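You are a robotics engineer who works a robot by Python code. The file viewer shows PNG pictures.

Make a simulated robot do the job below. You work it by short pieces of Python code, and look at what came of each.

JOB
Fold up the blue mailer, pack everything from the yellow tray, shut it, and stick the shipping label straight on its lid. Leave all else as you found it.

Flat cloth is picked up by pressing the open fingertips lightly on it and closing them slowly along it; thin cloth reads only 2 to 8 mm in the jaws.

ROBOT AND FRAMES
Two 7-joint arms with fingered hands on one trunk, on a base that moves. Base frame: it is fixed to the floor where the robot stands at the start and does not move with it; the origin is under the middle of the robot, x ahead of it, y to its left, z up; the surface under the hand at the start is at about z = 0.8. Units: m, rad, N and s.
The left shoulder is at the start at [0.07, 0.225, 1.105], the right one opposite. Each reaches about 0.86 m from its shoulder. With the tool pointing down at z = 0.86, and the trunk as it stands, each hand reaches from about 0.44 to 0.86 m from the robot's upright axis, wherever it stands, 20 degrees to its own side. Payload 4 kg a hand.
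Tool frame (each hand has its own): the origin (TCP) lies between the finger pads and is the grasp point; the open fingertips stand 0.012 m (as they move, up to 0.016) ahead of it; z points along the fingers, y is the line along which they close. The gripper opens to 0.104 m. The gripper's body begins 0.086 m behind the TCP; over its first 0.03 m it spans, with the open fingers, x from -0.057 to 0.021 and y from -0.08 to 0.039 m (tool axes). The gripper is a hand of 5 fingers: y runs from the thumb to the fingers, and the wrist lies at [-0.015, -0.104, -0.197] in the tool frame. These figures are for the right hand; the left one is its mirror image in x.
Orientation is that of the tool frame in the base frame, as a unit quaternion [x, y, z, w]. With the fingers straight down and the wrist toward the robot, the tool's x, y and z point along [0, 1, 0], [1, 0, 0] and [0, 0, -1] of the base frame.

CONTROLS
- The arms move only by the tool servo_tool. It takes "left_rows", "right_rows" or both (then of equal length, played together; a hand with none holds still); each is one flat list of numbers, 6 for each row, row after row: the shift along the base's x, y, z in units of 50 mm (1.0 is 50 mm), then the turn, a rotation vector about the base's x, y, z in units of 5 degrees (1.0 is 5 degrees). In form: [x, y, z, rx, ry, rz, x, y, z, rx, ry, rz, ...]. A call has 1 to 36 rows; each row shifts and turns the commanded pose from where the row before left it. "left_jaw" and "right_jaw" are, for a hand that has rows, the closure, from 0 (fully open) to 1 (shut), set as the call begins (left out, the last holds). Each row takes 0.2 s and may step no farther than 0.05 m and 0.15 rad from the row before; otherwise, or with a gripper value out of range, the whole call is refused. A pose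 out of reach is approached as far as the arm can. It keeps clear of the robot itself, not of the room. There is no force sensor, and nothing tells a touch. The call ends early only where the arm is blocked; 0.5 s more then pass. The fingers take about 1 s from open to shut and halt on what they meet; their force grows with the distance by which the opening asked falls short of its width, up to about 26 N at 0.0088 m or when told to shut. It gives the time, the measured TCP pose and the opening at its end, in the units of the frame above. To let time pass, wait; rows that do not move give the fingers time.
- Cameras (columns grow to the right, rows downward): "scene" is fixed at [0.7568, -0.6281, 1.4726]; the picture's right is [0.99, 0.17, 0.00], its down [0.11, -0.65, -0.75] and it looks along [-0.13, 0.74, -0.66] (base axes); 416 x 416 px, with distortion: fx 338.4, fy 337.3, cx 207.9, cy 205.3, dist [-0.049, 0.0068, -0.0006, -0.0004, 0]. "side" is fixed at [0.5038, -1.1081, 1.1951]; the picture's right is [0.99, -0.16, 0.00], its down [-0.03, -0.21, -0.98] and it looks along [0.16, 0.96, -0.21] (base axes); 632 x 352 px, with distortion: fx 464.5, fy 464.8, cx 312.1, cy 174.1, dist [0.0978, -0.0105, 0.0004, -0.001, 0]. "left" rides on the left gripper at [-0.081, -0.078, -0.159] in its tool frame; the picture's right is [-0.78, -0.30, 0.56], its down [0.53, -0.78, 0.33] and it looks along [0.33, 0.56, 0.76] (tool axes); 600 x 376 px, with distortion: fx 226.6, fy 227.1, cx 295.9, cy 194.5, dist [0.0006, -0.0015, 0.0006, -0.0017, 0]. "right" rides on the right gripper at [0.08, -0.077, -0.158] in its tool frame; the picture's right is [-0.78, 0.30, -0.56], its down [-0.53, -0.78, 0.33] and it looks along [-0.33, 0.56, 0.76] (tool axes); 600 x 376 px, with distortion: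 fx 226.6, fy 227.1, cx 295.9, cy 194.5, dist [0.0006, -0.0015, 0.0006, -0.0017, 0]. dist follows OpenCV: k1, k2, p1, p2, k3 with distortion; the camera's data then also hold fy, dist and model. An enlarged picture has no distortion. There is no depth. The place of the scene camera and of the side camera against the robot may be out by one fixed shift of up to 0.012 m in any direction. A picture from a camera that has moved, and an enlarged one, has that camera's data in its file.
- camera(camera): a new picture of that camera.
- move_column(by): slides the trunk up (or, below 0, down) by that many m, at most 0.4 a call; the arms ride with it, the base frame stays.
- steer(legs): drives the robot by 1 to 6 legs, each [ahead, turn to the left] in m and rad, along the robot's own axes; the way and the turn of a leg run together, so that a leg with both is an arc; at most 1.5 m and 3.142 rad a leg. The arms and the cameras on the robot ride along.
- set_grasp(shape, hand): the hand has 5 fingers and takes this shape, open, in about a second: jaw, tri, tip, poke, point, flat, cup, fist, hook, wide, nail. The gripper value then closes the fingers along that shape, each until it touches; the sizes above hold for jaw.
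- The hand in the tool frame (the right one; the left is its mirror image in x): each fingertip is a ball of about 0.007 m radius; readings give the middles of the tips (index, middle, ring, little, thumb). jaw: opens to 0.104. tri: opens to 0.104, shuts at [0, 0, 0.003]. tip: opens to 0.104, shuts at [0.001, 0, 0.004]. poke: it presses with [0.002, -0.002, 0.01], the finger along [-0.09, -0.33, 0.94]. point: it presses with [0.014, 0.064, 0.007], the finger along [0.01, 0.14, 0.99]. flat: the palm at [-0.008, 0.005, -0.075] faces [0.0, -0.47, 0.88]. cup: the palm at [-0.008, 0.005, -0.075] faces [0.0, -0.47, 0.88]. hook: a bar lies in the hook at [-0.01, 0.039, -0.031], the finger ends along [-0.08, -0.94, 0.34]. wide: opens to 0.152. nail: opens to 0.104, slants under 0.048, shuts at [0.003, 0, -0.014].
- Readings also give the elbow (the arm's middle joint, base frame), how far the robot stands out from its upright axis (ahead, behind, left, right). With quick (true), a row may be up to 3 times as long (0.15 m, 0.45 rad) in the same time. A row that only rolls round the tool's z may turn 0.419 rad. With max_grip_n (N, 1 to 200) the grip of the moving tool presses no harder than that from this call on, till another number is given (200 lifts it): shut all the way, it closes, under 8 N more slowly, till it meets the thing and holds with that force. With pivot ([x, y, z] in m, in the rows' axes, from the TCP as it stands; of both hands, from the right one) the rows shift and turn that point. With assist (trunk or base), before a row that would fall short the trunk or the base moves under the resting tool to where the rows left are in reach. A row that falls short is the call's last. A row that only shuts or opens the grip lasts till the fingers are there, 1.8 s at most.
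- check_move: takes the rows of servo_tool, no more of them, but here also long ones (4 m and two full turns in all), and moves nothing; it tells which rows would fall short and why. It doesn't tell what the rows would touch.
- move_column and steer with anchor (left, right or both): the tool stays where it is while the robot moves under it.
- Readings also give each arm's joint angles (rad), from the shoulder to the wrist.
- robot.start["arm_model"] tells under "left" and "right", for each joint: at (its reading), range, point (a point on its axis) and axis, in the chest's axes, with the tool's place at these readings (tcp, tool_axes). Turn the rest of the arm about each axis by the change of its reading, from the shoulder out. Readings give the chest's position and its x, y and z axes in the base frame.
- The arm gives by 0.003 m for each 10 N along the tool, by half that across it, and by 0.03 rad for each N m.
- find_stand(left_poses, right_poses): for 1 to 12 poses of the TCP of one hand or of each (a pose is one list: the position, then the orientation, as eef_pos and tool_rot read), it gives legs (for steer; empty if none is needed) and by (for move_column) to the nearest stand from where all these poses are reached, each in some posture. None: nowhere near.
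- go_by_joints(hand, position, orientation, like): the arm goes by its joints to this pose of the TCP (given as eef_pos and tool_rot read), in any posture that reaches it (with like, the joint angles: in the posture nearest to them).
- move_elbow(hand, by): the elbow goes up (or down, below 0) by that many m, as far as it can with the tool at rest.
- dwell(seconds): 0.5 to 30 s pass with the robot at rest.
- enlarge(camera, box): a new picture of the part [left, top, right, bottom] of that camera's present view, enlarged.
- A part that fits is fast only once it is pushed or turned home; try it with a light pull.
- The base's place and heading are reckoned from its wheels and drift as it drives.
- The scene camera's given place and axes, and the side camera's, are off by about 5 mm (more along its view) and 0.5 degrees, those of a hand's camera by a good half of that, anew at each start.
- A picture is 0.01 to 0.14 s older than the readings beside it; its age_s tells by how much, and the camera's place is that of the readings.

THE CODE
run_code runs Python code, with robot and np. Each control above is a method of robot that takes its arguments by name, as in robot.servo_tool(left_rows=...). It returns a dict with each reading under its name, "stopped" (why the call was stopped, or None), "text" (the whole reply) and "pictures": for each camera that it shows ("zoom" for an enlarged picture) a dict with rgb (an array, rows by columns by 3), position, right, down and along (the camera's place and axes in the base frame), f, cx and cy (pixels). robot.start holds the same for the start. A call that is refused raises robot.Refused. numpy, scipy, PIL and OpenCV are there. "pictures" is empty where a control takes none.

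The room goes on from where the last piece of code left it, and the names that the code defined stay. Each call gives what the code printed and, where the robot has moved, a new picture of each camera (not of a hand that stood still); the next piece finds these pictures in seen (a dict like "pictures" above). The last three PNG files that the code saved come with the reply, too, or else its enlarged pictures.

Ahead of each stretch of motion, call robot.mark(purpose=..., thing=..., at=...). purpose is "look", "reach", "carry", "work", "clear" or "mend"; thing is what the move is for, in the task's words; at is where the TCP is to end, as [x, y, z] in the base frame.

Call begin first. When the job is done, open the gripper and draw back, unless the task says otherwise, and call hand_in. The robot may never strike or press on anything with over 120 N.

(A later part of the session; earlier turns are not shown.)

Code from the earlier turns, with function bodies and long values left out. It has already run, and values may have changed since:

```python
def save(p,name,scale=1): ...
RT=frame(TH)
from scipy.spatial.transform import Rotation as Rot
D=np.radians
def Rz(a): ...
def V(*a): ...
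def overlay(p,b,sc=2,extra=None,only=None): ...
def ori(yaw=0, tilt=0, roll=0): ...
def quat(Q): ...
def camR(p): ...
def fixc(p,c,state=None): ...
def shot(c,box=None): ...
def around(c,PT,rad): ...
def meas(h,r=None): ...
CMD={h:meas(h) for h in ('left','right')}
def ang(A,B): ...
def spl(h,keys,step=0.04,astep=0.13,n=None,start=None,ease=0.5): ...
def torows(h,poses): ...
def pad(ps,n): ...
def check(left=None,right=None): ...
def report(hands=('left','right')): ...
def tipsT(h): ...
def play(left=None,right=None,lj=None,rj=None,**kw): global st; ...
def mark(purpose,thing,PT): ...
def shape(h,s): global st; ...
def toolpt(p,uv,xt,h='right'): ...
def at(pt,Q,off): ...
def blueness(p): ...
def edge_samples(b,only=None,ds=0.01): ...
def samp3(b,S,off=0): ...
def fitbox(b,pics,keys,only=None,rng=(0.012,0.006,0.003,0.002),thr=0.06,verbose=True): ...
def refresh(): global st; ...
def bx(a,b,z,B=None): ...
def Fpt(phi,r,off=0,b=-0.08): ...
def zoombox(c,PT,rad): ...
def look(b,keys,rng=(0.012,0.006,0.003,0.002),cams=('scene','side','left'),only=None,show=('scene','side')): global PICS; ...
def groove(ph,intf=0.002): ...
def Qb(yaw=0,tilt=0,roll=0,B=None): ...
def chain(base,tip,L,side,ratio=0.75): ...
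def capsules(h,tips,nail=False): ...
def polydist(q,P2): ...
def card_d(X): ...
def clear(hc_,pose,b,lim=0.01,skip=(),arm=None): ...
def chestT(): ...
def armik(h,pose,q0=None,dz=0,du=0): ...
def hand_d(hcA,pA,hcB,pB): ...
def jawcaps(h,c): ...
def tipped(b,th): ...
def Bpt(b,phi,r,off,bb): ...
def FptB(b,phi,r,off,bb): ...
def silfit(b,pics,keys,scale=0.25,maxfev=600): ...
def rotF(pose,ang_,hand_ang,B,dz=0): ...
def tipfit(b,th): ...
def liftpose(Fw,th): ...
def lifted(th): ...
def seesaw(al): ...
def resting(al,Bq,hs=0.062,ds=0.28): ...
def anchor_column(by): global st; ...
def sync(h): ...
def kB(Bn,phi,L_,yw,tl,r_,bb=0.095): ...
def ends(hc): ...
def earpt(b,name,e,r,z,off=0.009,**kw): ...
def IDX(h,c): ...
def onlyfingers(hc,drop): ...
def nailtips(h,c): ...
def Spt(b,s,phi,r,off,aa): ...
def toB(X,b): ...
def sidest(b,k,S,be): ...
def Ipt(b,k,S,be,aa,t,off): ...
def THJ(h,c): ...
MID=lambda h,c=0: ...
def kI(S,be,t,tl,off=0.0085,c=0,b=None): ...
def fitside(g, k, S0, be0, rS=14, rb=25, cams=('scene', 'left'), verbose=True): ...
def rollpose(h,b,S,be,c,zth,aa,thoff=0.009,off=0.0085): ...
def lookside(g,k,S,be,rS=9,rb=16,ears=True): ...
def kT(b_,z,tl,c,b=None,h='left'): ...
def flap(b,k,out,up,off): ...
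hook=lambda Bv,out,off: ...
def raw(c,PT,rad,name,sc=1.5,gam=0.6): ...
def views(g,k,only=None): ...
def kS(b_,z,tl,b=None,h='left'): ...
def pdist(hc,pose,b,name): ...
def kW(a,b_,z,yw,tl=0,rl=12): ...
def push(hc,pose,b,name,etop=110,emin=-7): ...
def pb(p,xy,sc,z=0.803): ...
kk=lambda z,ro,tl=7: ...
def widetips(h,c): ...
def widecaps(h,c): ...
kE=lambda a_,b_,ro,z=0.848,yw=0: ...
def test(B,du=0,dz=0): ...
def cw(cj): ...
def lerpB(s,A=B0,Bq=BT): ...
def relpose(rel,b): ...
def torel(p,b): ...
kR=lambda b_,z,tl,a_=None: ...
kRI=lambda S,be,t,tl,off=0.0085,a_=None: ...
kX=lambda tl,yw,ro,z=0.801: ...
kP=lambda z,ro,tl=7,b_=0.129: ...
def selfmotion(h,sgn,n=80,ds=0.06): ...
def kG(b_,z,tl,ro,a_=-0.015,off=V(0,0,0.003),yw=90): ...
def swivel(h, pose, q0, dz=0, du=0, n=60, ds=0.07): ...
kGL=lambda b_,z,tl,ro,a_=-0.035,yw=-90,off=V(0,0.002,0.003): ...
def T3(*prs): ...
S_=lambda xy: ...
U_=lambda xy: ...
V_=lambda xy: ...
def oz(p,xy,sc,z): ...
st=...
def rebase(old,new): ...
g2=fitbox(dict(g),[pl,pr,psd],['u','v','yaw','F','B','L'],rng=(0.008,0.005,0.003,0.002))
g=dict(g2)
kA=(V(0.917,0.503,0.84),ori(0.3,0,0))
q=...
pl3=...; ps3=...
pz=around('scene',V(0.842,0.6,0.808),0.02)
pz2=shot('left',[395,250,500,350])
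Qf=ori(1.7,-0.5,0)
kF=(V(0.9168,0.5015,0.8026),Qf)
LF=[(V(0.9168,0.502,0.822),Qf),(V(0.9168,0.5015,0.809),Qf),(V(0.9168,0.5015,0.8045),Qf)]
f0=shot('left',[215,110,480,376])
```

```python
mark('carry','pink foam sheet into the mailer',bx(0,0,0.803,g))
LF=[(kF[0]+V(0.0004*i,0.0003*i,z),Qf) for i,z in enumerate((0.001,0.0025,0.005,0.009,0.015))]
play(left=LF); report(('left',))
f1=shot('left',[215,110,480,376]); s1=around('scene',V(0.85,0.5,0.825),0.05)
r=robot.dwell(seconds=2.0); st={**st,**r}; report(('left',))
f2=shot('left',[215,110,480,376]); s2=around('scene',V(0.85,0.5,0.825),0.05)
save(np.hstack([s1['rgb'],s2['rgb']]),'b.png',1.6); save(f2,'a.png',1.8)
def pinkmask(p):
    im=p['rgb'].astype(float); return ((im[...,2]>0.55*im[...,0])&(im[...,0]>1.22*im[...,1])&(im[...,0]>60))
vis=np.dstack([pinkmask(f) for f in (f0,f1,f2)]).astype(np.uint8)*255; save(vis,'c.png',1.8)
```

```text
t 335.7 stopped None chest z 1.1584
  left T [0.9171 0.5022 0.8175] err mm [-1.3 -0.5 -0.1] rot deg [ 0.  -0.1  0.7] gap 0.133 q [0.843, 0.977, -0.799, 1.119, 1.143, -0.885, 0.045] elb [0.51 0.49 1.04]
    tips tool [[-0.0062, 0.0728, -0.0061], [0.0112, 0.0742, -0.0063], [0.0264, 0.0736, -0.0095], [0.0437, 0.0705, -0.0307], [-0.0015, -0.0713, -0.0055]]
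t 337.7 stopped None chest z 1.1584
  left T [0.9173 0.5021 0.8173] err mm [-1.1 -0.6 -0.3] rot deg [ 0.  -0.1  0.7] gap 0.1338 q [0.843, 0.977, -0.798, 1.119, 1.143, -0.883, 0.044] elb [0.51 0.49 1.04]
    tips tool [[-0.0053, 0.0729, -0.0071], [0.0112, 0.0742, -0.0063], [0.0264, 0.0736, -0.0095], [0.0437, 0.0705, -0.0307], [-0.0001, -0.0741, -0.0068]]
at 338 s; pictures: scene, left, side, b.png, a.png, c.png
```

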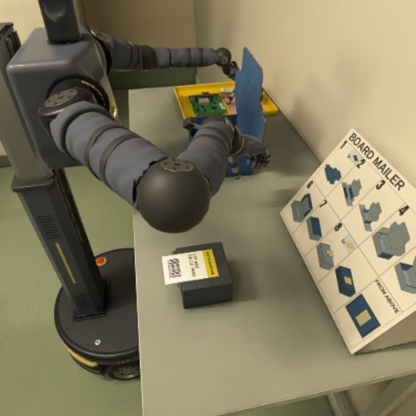

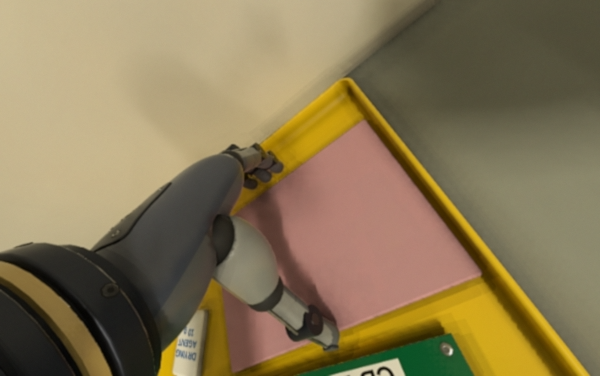

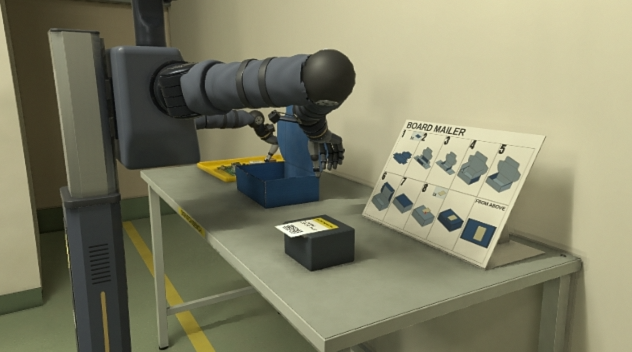

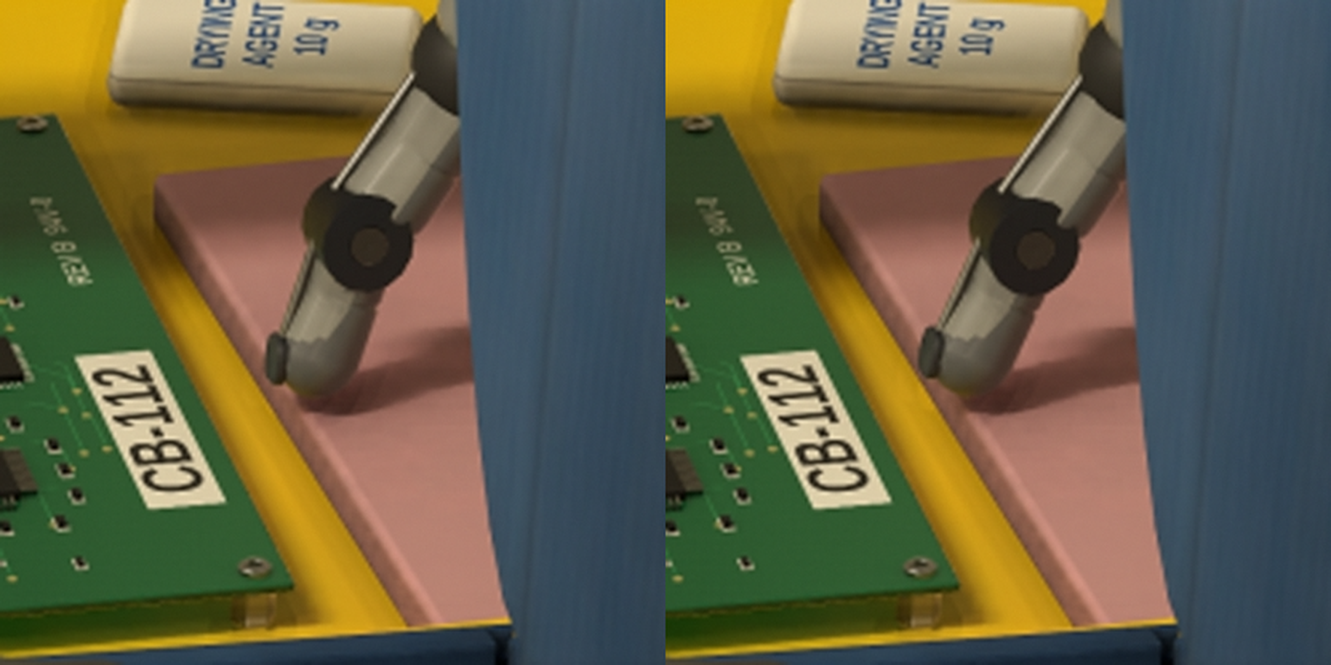

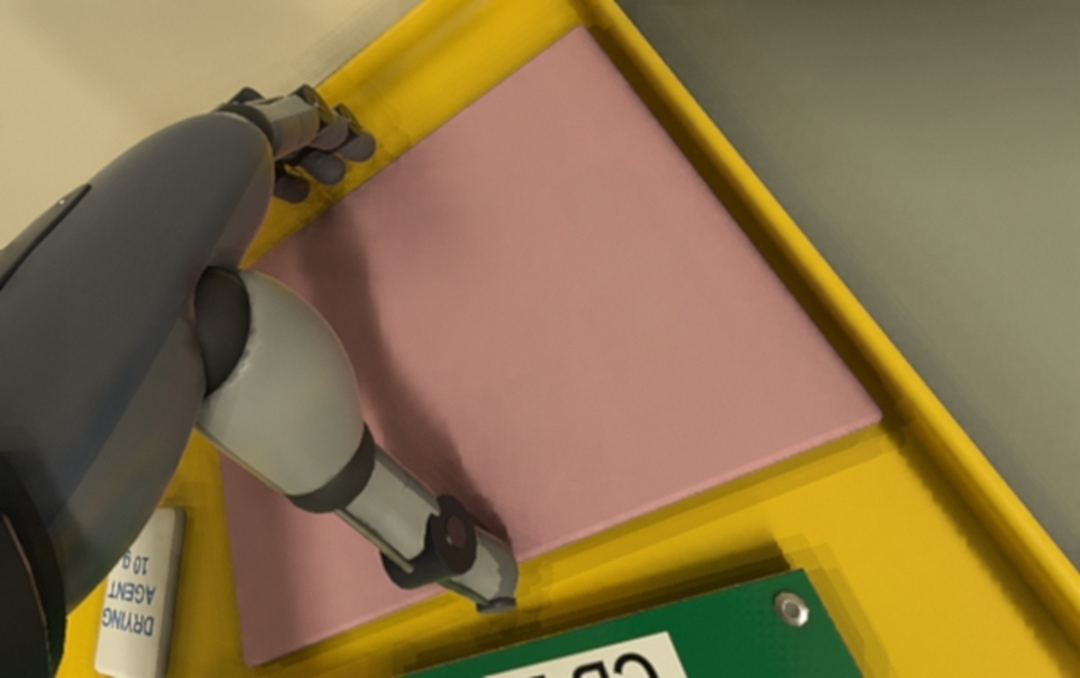

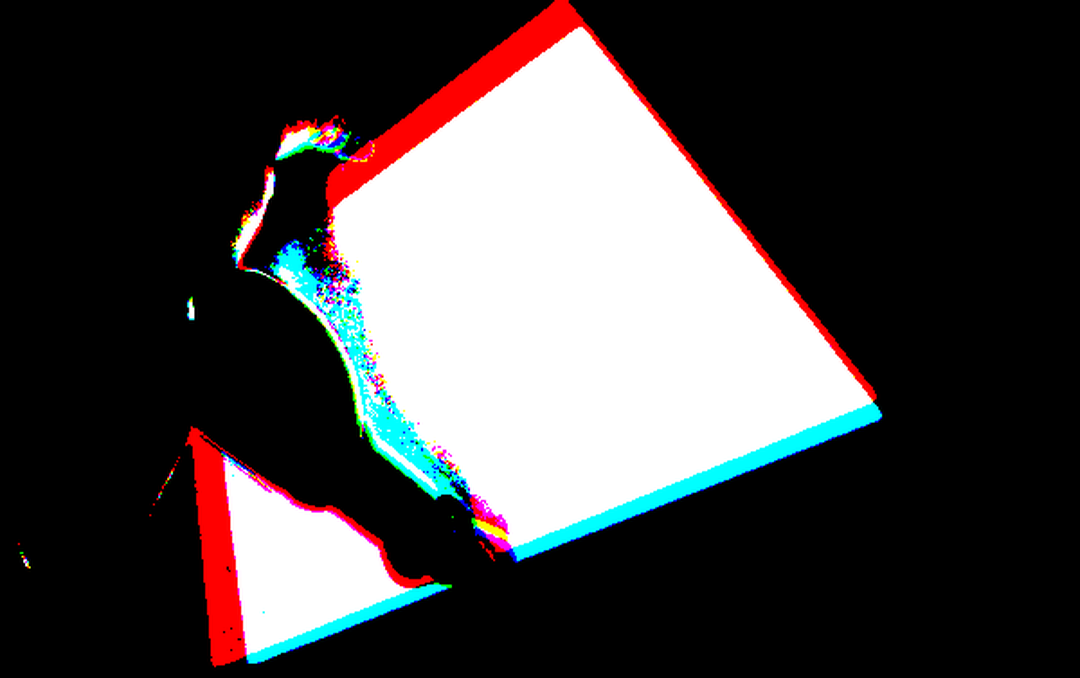

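```python
Qp=ori(-0.6,0,0)
kP=(V(0.7425,0.5325,0.8275),Qp)
LF=spl('left',[(V(0.912,0.503,0.845),Qf),(V(0.85,0.515,0.872),Qp),(V(0.765,0.53,0.868),Qp),(V(0.7425,0.5325,0.848),Qp),kP],step=0.04,ease=0.2)
print([np.round(p[0],3).tolist() for p in LF])
if check(left=LF):
    mark('reach','circuit board in the tray',kP[0])
    play(left=LF,lj=0.5,max_grip_n=7); report(('left',)); print(np.round(tipsT('left'),4))
    save(shot('left',[200,110,420,376]),'a.png',1.8)
    save(around('scene',V(0.745,0.535,0.83),0.07),'b.png',2)
```

```text
[[0.911, 0.503, 0.847], [0.884, 0.508, 0.865], [0.848, 0.515, 0.872], [0.812, 0.522, 0.871], [0.777, 0.528, 0.869], [0.747, 0.532, 0.857], [0.742, 0.532, 0.828]]
check(7 rows): every row is in reach
t 339.7 stopped None chest z 1.1584
  left T [0.7422 0.534  0.8279] err mm [-0.3  1.5  0.4] rot deg [-0.3 -0.2  0.8] gap 0.0742 q [0.38, 1.618, -0.846, 1.702, 1.419, -0.461, 0.208] elb [0.36 0.56 1.16]
    tips tool [[-0.0065, 0.0451, 0.0043], [0.0113, 0.0449, 0.004], [0.0269, 0.0462, -0.0001], [0.0424, 0.0466, -0.0135], [-0.0004, -0.046, 0.004]]
[[0.7873 0.5276 0.8238]
 [0.787  0.5454 0.824 ]
 [0.7883 0.5611 0.828 ]
 [0.7886 0.5766 0.8413]
 [0.6962 0.5334 0.8237]]
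at 340 s; pictures: scene, left, side, a.png, b.png
```

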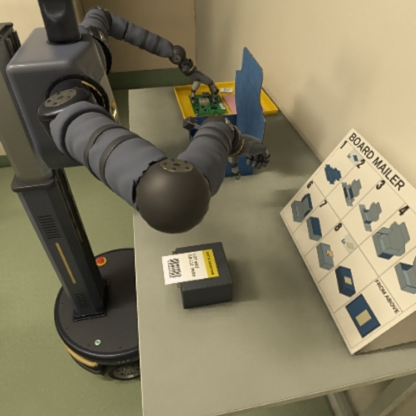

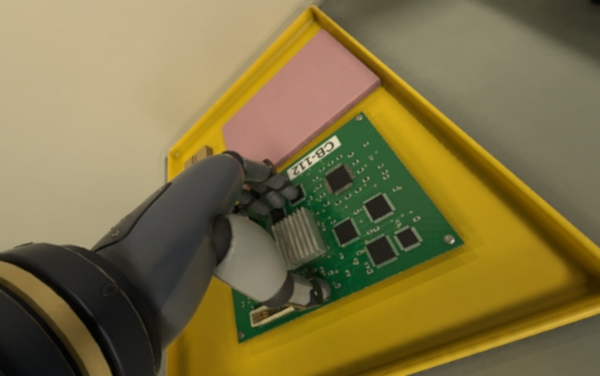

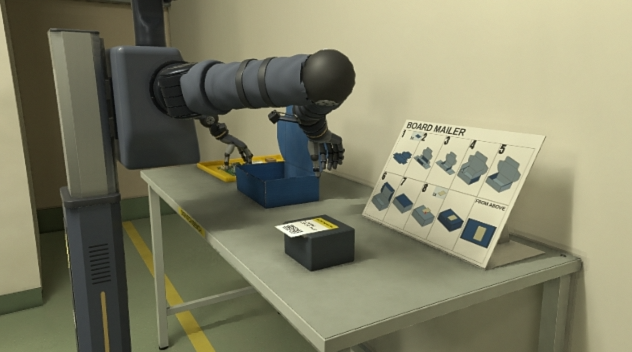

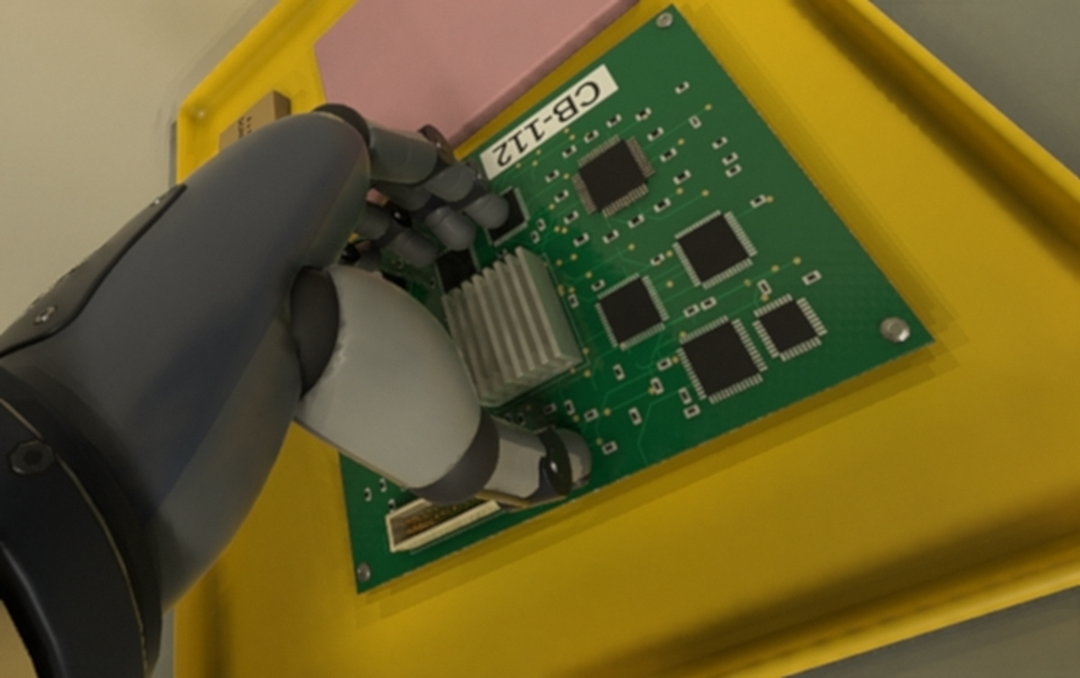

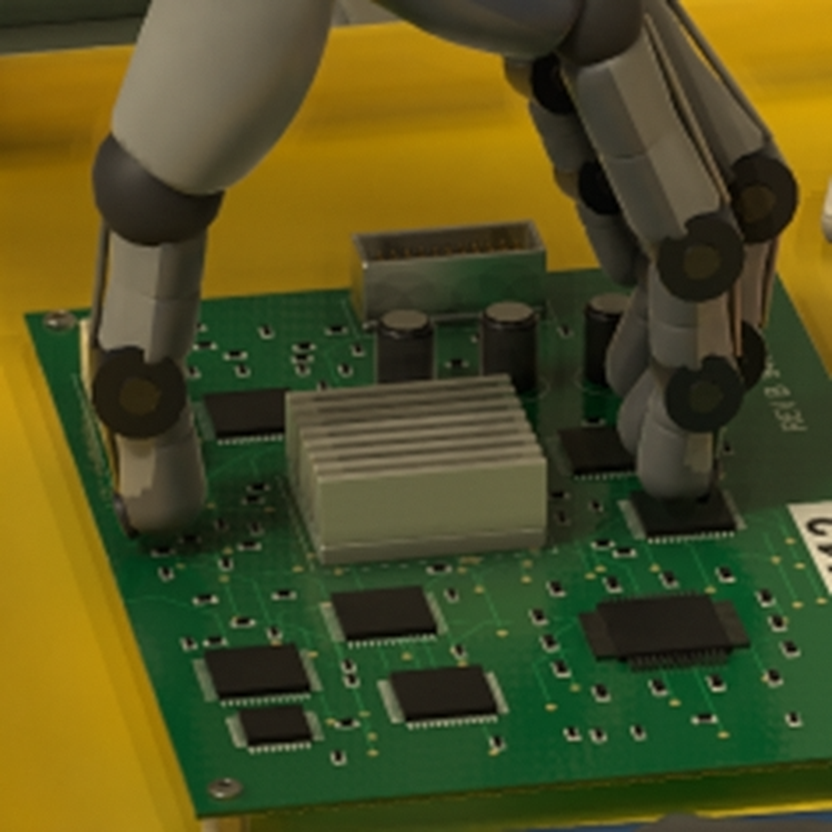

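```python
play(left=[kP],lj=1.0,max_grip_n=16); report(('left',))
gp=st['left_finger_gap']
if 0.033<gp<0.047:
    mark('carry','circuit board into the mailer',bx(-0.009,-0.001,0.8275,g))
    play(left=[(kP[0]+V(-0.001*i,0,z),Qp) for i,z in enumerate((0.005,0.014,0.028))]); report(('left',))
pp=shot('left',[200,90,500,376]); save(pp,'a.png',1.8)
sp=around('scene',V(0.755,0.535,0.84),0.12); save(sp,'b.png',2)
```

```text
t 342.0 stopped None chest z 1.1584
  left T [0.7425 0.5343 0.8277] err mm [-0.   1.8  0.2] rot deg [-0.3 -0.2  0.8] gap 0.0336 q [0.38, 1.618, -0.846, 1.702, 1.419, -0.461, 0.206] elb [0.36 0.56 1.16]
    tips tool [[-0.0063, 0.0243, 0.0038], [0.0107, 0.0242, 0.0034], [0.0275, 0.0176, -0.0006], [0.043, 0.0191, -0.0119], [-0.0006, -0.0248, 0.003]]
t 343.1 stopped None chest z 1.1584
  left T [0.7413 0.532  0.8542] err mm [ 0.8 -0.5 -1.3] rot deg [-0.2 -0.1  0.8] gap 0.0333 q [0.4, 1.676, -0.826, 1.745, 1.47, -0.496, 0.199] elb [0.35 0.56 1.18]
    tips tool [[-0.0063, 0.0243, 0.0038], [0.0107, 0.0242, 0.0034], [0.0266, 0.0178, 0.0004], [0.043, 0.0191, -0.0119], [0.0006, -0.0253, 0.0033]]
at 343 s; pictures: scene, left, side, a.png, b.png
```

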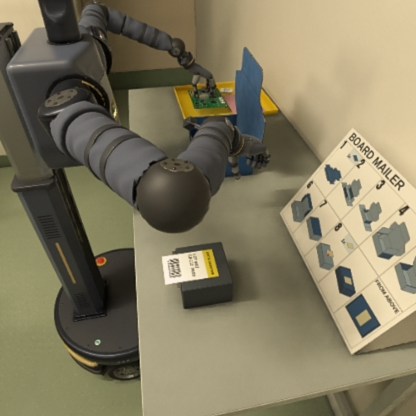

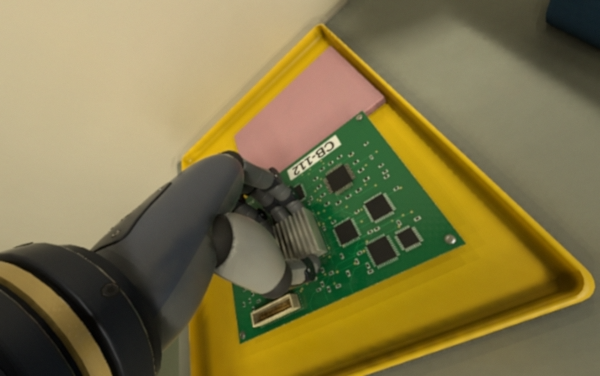

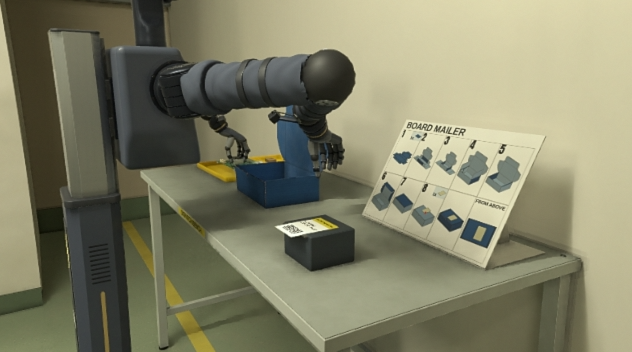

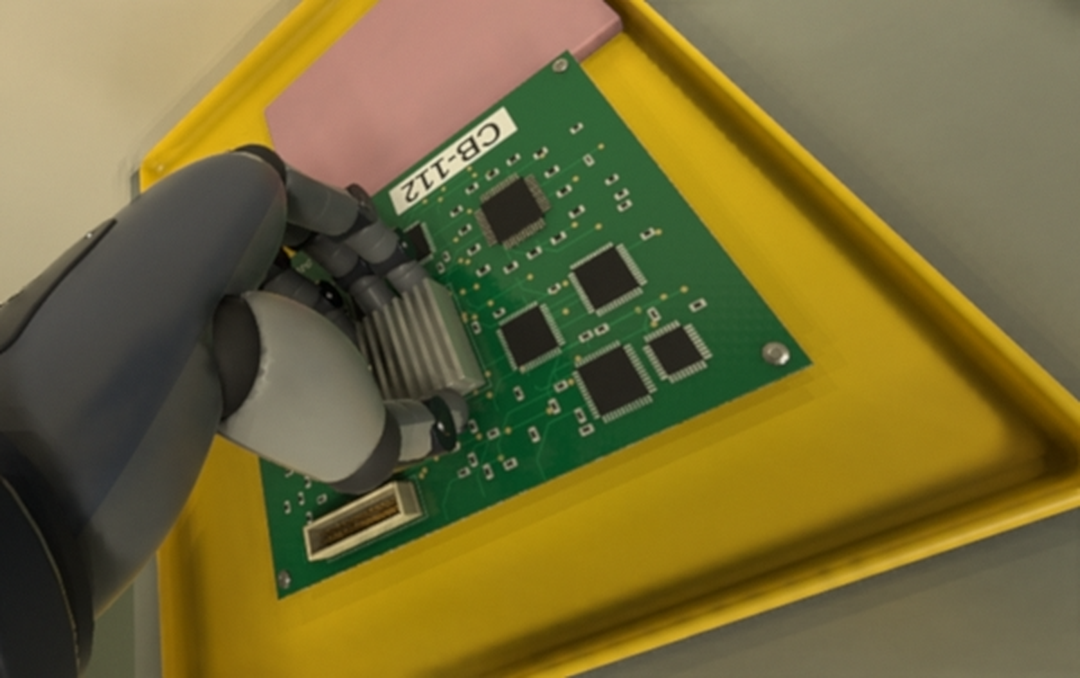

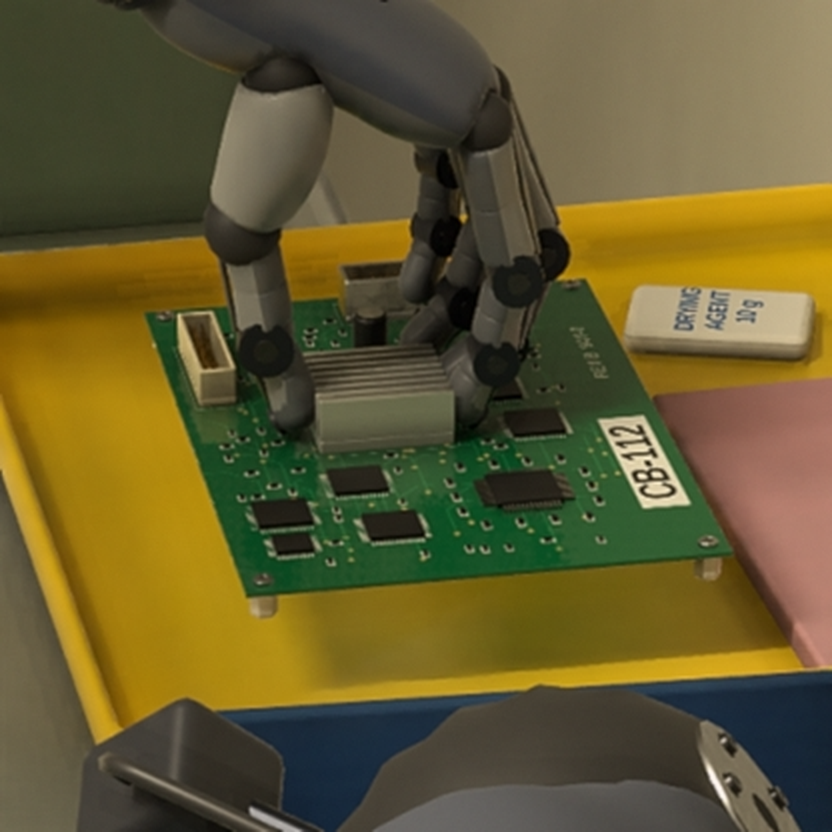

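```python
Qd=ori(g['yaw']-0.6,0,0)
pd_=bx(-0.009,0.002,0,g)
LF=spl('left',[(V(0.728,0.52,0.90),Qp),(V(0.708,0.44,0.935),ori(-1.2)),(V(0.703,0.28,0.938),ori(-2.5)),(pd_+V(-0.003,0.025,0.934),Qd),(pd_+V(0,0,0.905),Qd),(pd_+V(0,0,0.85),Qd)],step=0.04)
LF+=[(pd_+V(0,0,z),Qd) for z in (0.838,0.831,0.8275)]
cs=np.array([[a,b,-0.0247] for a in (-0.0554,0.0833) for b in (-0.101,0.098)])
q=None
for p in LF:
    q,e,arm=armik('left',p,q); yw=np.arctan2(p[1][1,1],p[1][0,1])+D(0.6)
    C_=np.array([toB(x,g) for x in p[0]+cs@Rz(yw).T])
    print(np.round(p[0],3),'a',np.round([C_[:,0].min(),C_[:,0].max()],3),'b',np.round([C_[:,1].min(),C_[:,1].max()],3),'z %.3f'%C_[0,2],clear(widecaps('left',0.77),p,g,0.012,arm=arm))
check(left=LF)
```

```text
[0.733 0.528 0.884] a [-0.066  0.082] b [0.281 0.486] z 0.859 []
[0.726 0.516 0.905] a [-0.073  0.075] b [0.269 0.475] z 0.880 []
[0.717 0.491 0.921] a [-0.08   0.067] b [0.244 0.448] z 0.897 []
[0.71  0.455 0.933] a [-0.086  0.061] b [0.208 0.412] z 0.908 []
[0.707 0.421 0.936] a [-0.087  0.059] b [0.174 0.377] z 0.911 []
[0.705 0.385 0.937] a [-0.086  0.059] b [0.138 0.341] z 0.912 []
[0.704 0.347 0.938] a [-0.085  0.059] b [0.1   0.303] z 0.913 []
[0.703 0.309 0.938] a [-0.083  0.059] b [0.062 0.264] z 0.913 []
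[0.703 0.271 0.938] a [-0.081  0.06 ] b [0.025 0.226] z 0.913 []
[0.705 0.232 0.937] a [-0.077  0.063] b [-0.014  0.187] z 0.913 []
[0.707 0.196 0.936] a [-0.072  0.067] b [-0.05  0.15] z 0.911 []
[0.71  0.166 0.933] a [-0.068  0.071] b [-0.078  0.121] z 0.908 []
[0.712 0.146 0.906] a [-0.064  0.074] b [-0.099  0.1  ] z 0.881 []
[0.712 0.146 0.879] a [-0.064  0.074] b [-0.099  0.1  ] z 0.854 []
[0.712 0.146 0.85 ] a [-0.064  0.074] b [-0.099  0.1  ] z 0.825 []
[0.712 0.146 0.838] a [-0.064  0.074] b [-0.099  0.1  ] z 0.813 []
[0.712 0.146 0.831] a [-0.064  0.074] b [-0.099  0.1  ] z 0.806 []
[0.712 0.146 0.828] a [-0.064  0.074] b [-0.099  0.1  ] z 0.803 []
check(18 rows): every row is in reach
at 343 s; pictures: scene, side
```

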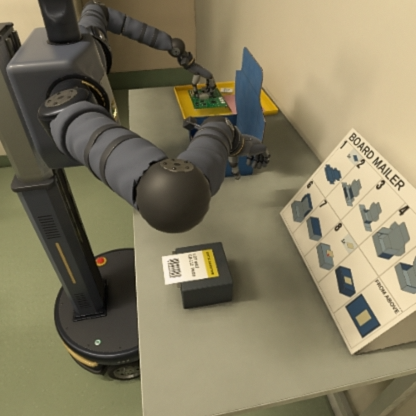

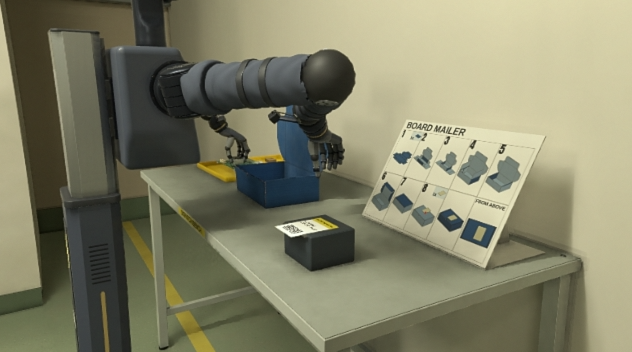

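```python
LF=LF[:12]+[(pd_+V(-0.001,0.004,0.923),Qd)]+LF[12:]
play(left=LF); report(('left',))
pl=shot('left'); pr=shot('right')
save(overlay(pl,g,2,only=('F','B','bL','bR')),'a.png'); save(pr,'b.png',2)
```

```text
t 347.3 stopped None chest z 1.1587
  left T [0.7128 0.1445 0.8272] err mm [ 0.5 -1.1 -0.3] rot deg [-0.1 -0.1  0.5] gap 0.0324 q [0.597, 0.787, -1.021, 2.304, 0.347, -1.545, 1.127] elb [0.5  0.45 0.96]
    tips tool [[-0.0063, 0.0243, 0.0038], [0.0107, 0.0242, 0.0034], [0.0283, 0.0183, 0.0013], [0.043, 0.0191, -0.0119], [0.0006, -0.0253, 0.0033]]
at 347 s; pictures: scene, left, side, a.png, b.png
```

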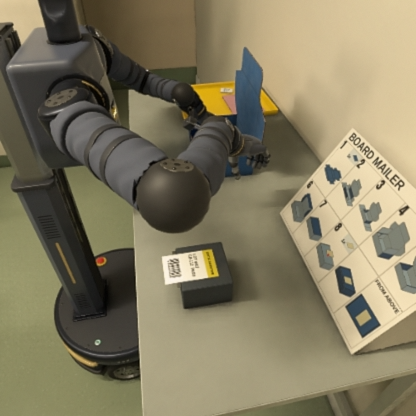

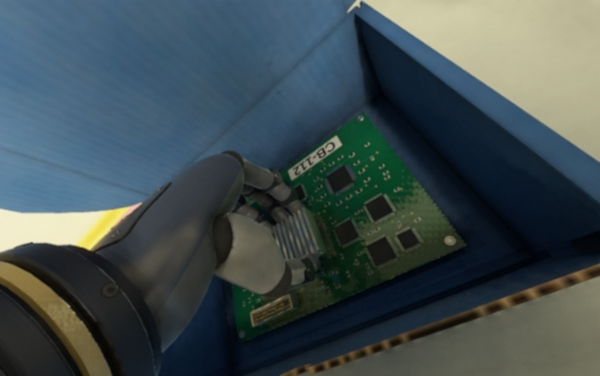

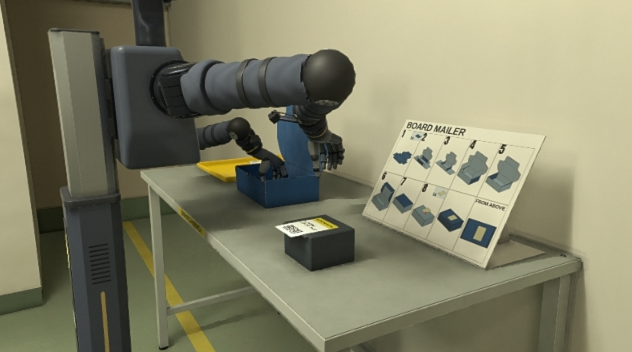

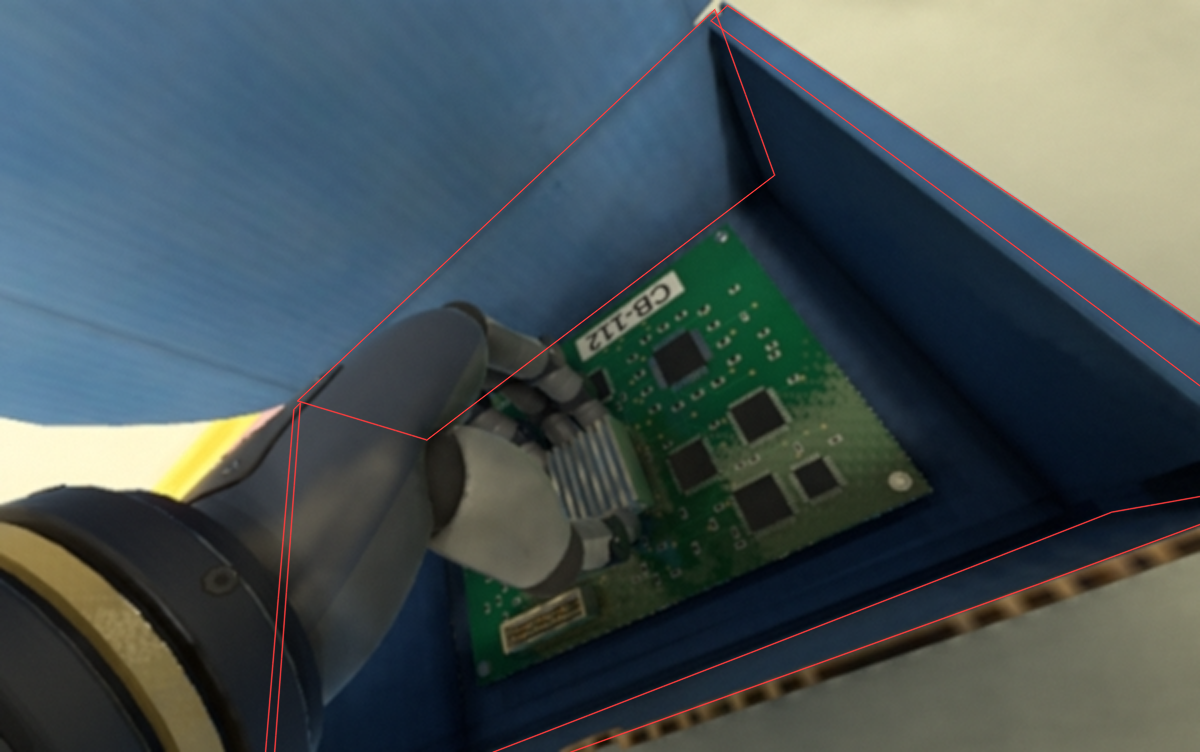

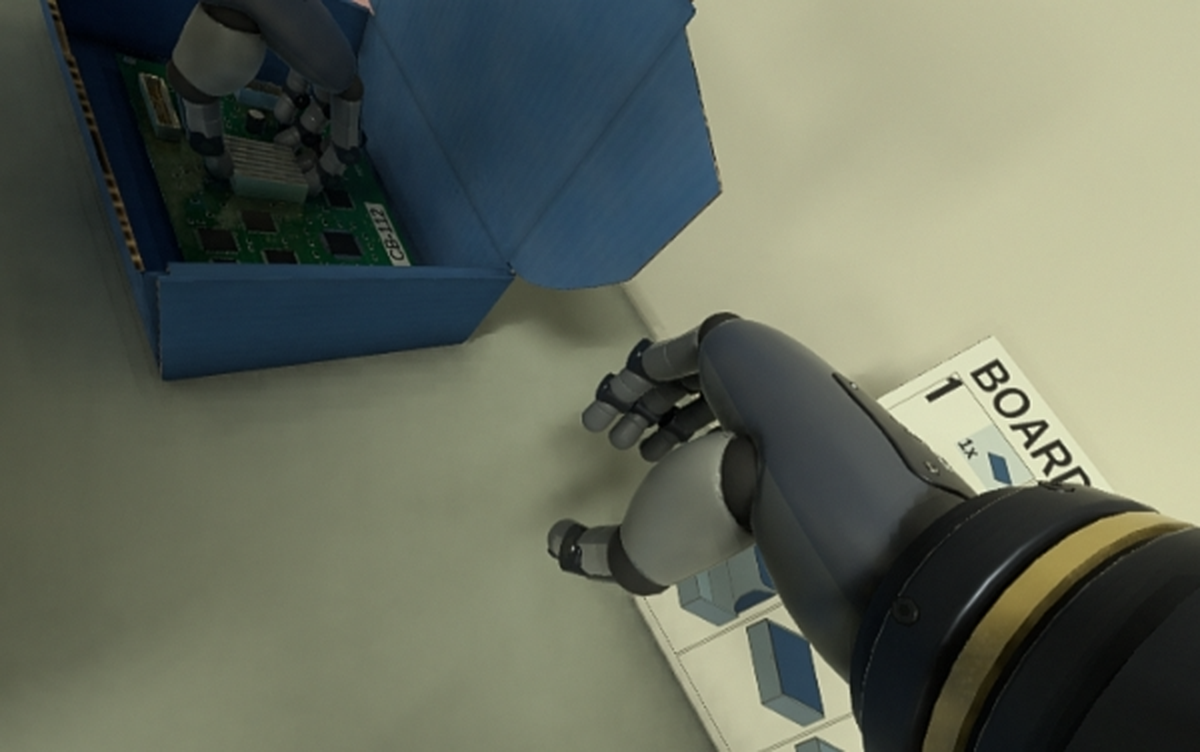

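```python
def reach(h,pose):
    P,Q=CMD[h]; rows=list(RT@(pose[0]-P)/0.05)+list(np.degrees(RT@Rot.from_matrix(pose[1]@Q.T).as_rotvec())/5)
    t=robot.check_move(**{h+'_rows':[float(a) for a in rows]})['text']; return [l for l in t.split('\n') if 'fingertips' not in l][0][:260]
print(ori(0,0,20)@V(-0.0,0,-1))
for nm,P_,yw in (('screw',V(0.95,0.673,0.815),-4),('dry',V(0.8754,0.661,0.8145),-17),('dry',V(0.8754,0.661,0.8145),73)):
    for tl,ro in ((0,0),(0,15),(0,25),(4,35),(0,-15)):
        pose=(P_,ori(yw,tl,ro)); q,e,arm=armik('left',pose,[0.85,0.99,-0.76,1.1,1.15,-0.9,0.0])
        print(nm,yw,tl,ro,np.round(q,2),'%.4f'%e,reach('left',pose))
```

```text
[ 0.         -0.34202014  0.93969262]
screw -4 0 0 [ 1.26  0.71 -0.59  0.03  1.32 -0.99 -1.05] 0.0698 left hand would fall short: row 1 (row 1: the arm is stretched; short by 0.062 m and 0.0 rad; no clear posture reaches the last pose from here; it does with the base 0.2 m ahead and 0.0 to the left; with assist the robot looks for a place from which the rows a
screw -4 0 15 [ 1.25  0.67 -0.81  0.03  1.39 -0.75 -1.05] 0.0311 left hand would fall short: row 1 (row 1: the arm is stretched; short by 0.025 m and 0.017 rad; no clear posture reaches the last pose from here; it does with the base 0.1 m ahead and 0.0 to the left; with assist the robot looks for a place from which the rows
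screw -4 0 25 [ 1.19  0.68 -0.72  0.14  1.13 -0.61 -0.93] 0.0022 every row is in reach
screw -4 4 35 [ 0.97  0.84 -0.84  0.6   0.88 -0.52 -0.49] 0.0000 every row is in reach
screw -4 0 -15 [ 1.27  0.75 -0.49  0.03  1.35 -1.21 -1.01] 0.1102 left hand would fall short: row 1 (row 1: the arm is stretched; short by 0.097 m and 0.035 rad; no clear posture reaches the last pose from here; it does with the base 0.3 m ahead and 0.0 to the left; with assist the robot looks for a place from which the rows
dry -17 0 0 [ 1.03  0.87 -0.39  0.33  1.35 -1.17 -1.18] 0.0269 left hand would fall short: row 1 (row 1: the arm is stretched; short by 0.019 m and 0.0 rad; no clear posture reaches the last pose from here; it does with the base 0.1 m ahead and 0.0 to the left and the trunk moved by -0.15; it does with the tool turned by 
dry -17 0 15 [ 0.84  0.99 -0.57  0.68  1.43 -0.88 -1.02] 0.0000 every row is in reach
dry -17 0 25 [ 0.73  1.09 -0.68  0.92  1.33 -0.68 -0.81] 0.0000 every row is in reach
dry -17 4 35 [ 0.64  1.17 -0.78  1.09  1.17 -0.44 -0.61] 0.0000 every row is in reach
dry -17 0 -15 [ 1.04  0.89 -0.35  0.33  1.4  -1.41 -1.09] 0.0772 left hand would fall short: row 1 (row 1: joint 4 at its end (1 is at the shoulder); short by 0.063 m and 0.052 rad; no clear posture reaches the last pose from here; it does with the base 0.2 m ahead and 0.0 to the left and the trunk moved by -0.15; with assi
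dry 73 0 0 [ 0.96  0.89 -0.79  0.78  0.53 -1.19  1.17] 0.0000 every row is in reach
dry 73 0 15 [ 1.2   0.63 -0.88  0.28  0.37 -1.2   0.96] 0.0001 every row is in reach
dry 73 0 25 [ 1.29  0.5  -0.88  0.03  0.21 -1.2   0.87] 0.0210 left hand would fall short: row 1 (row 1: the arm is stretched; short by 0.02 m and 0.052 rad; no clear posture reaches the last pose from here; it does with the base 0.1 m ahead and 0.0 to the left; it does with the tool turned by [0.367, -0.349, -0.157] rad 
dry 73 4 35 [ 1.27  0.46 -0.95  0.03  0.12 -1.27  0.85] 0.0338 left hand would fall short: row 1 (row 1: the arm is stretched; short by 0.034 m and 0.087 rad; no clear posture reaches the last pose from here; it does with the base 0.1 m ahead and 0.0 to the left; it does with the tool turned by [0.314, -0.349, -0.227] rad
dry 73 0 -15 [ 0.74  1.02 -0.65  1.    0.61 -1.02  1.33] 0.0000 every row is in reach
at 347 s; pictures: scene, side
```

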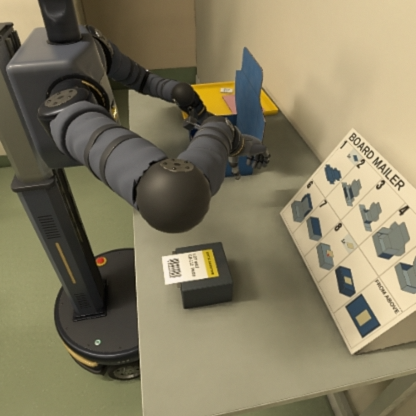

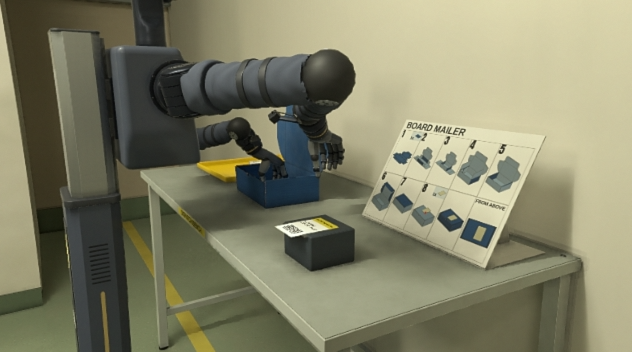

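```python
Qa=ori(72.5,0,0); pa=V(0.8754,0.661,0)-Qa@V(0.002,0,0); pa[2]=0
P0=CMD['left'][0]
LF=[CMD['left']]+spl('left',[(P0+V(0,0,0.05),Qd),(P0+V(-0.002,0.03,0.095),ori(0)),(V(0.72,0.33,0.93),ori(15)),(V(0.77,0.50,0.915),ori(42)),(V(0.85,0.63,0.885),ori(68)),(pa+V(0,0,0.852),Qa)],step=0.045)
q=None
for p in LF:
    q,e,arm=armik('left',p,q); c_=clear(widecaps('left',0.66),p,g,0.02,arm=arm)
    if c_: print(np.round(p[0],3),c_)
if check(left=LF):
    mark('clear','circuit board',P0+V(0,0.03,0.095)); 
    play(left=LF[:2],lj=0.65,max_grip_n=16) if False else None
    mark('reach','drying agent in the tray',pa+V(0,0,0.815))
    play(left=LF,lj=0.65,max_grip_n=16); report(('left',))
    pl4=shot('left',[220,120,440,340]); save(pl4,'a.png',1.8)
    ps4=around('scene',V(0.87,0.66,0.82),0.07); save(ps4,'b.png',2)
    pd4=around('side',V(0.91,0.66,0.82),0.06); save(pd4,'c.png',1.6)
```

```text
[0.712 0.146 0.828] ['floor/mid2 14', 'floor/idx2 14', 'table/mid2 16', 'table/idx2 17']
[0.877 0.66  0.852] ['tray/mid2 3', 'tray/idx2 3']
check(18 rows): every row is in reach
t 352.2 stopped None chest z 1.1587
  left T [0.8764 0.6606 0.8511] err mm [-0.9  0.2 -0.9] rot deg [-0.2  0.4  0.5] gap 0.0527 q [0.962, 0.888, -0.658, 0.836, 0.461, -1.295, 1.101] elb [0.53 0.48 1.04]
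    tips tool [[-0.0051, 0.0334, 0.0037], [0.0108, 0.0348, 0.0044], [0.0275, 0.0337, -0.0001], [0.0428, 0.0355, -0.0121], [0.0005, -0.0342, 0.0026]]
at 352 s; pictures: scene, left, side, a.png, b.png, c.png
```

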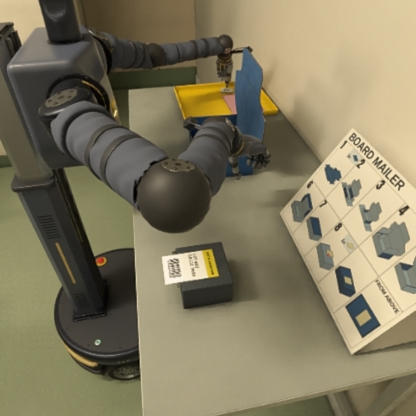

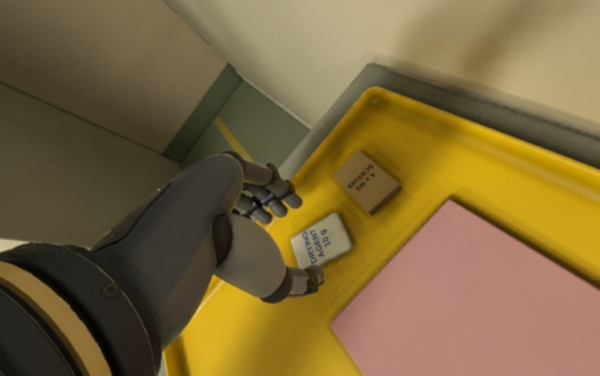

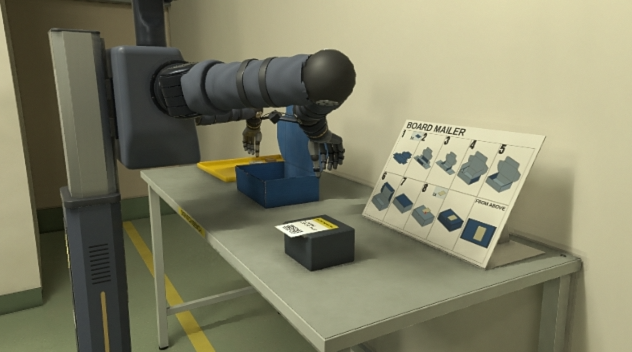

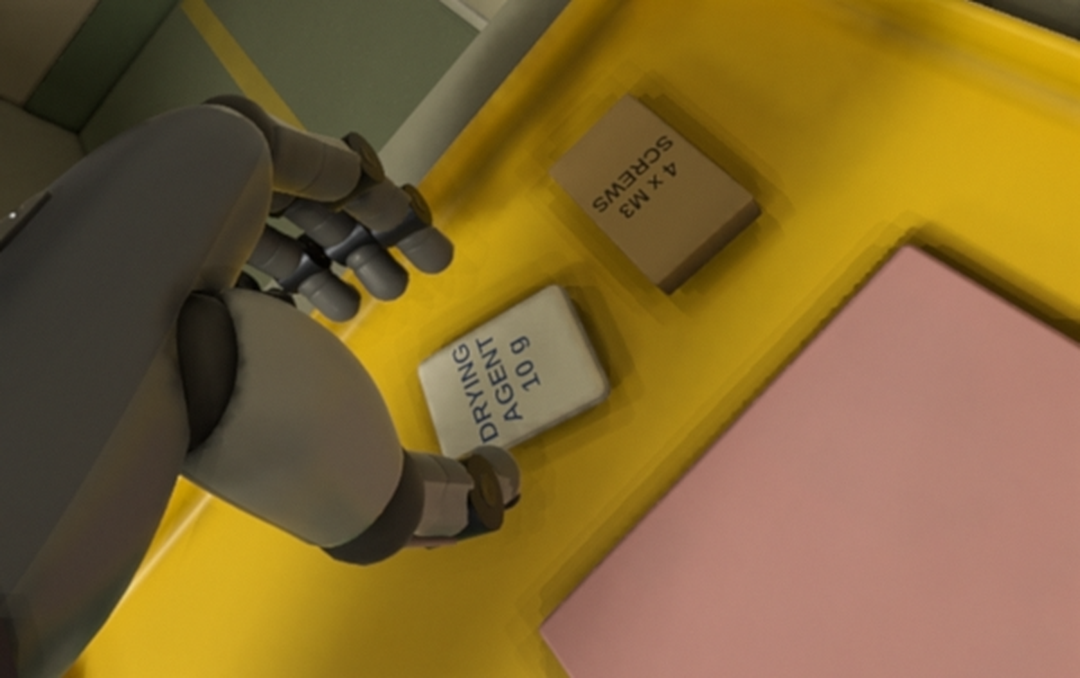

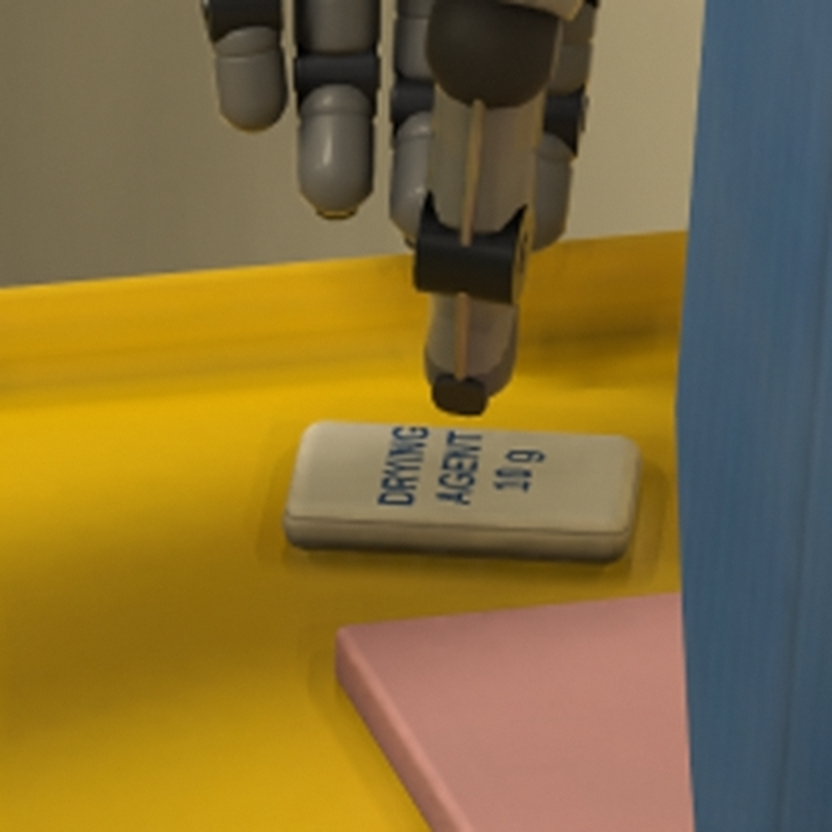

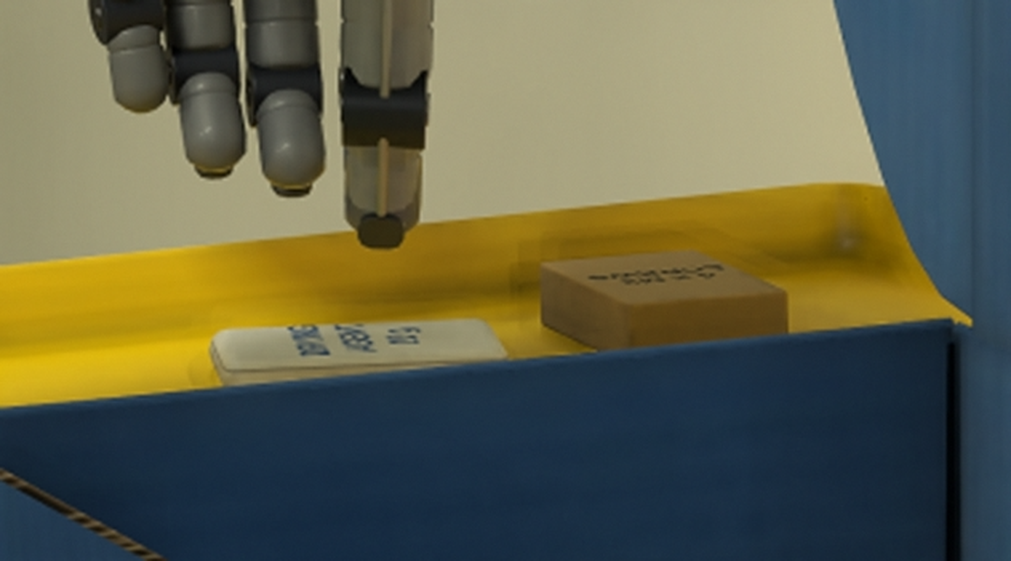

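```python
print('dry fl',T3((pl4,(556,284),1.8),(ps4,(638,436),2)),'fr',T3((pl4,(609,392),1.8),(ps4,(631,533),2)),'nl',T3((pl4,(417,367),1.8),(ps4,(311,422),2)))
for xy in ((556,284),(609,392),(417,367),(441,455)): print('dry',oz(pl4,xy,1.8,0.811))
print('screw nl',T3((pl4,(552,173),1.8),(pd4,(541,262),1.6)),'fl',T3((pl4,(628,95),1.8),(pd4,(706,251),1.6)),'fr',T3((pl4,(753,196),1.8),(pd4,(787,292),1.6)),'nr',T3((pl4,(659,283),1.8),(pd4,(627,305),1.6)))
for xy in ((552,173),(628,95),(753,196),(659,283)): print('screw',oz(pl4,xy,1.8,0.8175))
print('screw bottom',oz(pl4,(761,210),1.8,0.803),oz(pl4,(668,294),1.8,0.803))
print('foam',oz(pl4,(540,629),1.8,0.813),oz(pl4,(909,245),1.8,0.813),T3((pl4,(540,629),1.8),(ps4,(338,630),2)))
save(shot('right'),'a.png',2)
```

```text
dry fl (array([0.9095, 0.6699, 0.8124]), array([0.6, 0.6])) fr (array([0.8988, 0.6338, 0.8113]), array([0.2, 0.2])) nl (array([0.8548, 0.6876, 0.8119]), array([0.3, 0.3]))
dry [0.9099 0.6704 0.811 ]
dry [0.8989 0.6338 0.811 ]
dry [0.8547 0.6879 0.811 ]
dry [0.844  0.6584 0.811 ]
screw nl (array([0.9342, 0.6967, 0.8178]), array([1.4, 1.4])) fl (array([0.97  , 0.6939, 0.8178]), array([0.4, 0.4])) fr (array([0.9656, 0.6416, 0.8175]), array([0.9, 0.9])) nr (array([0.9304, 0.6441, 0.8173]), array([1.7, 1.7]))
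screw [0.9354 0.696  0.8175]
screw [0.9697 0.6944 0.8175]
screw [0.9664 0.6412 0.8175]
screw [0.9319 0.6432 0.8175]
screw bottom [0.9669 0.6425 0.803 ] [0.9311 0.6448 0.803 ]
foam [0.8411 0.6009 0.813 ] [0.9789 0.606  0.813 ] (array([0.8403, 0.6012, 0.8126]), array([0.6, 0.6]))
at 352 s; pictures: a.png
```

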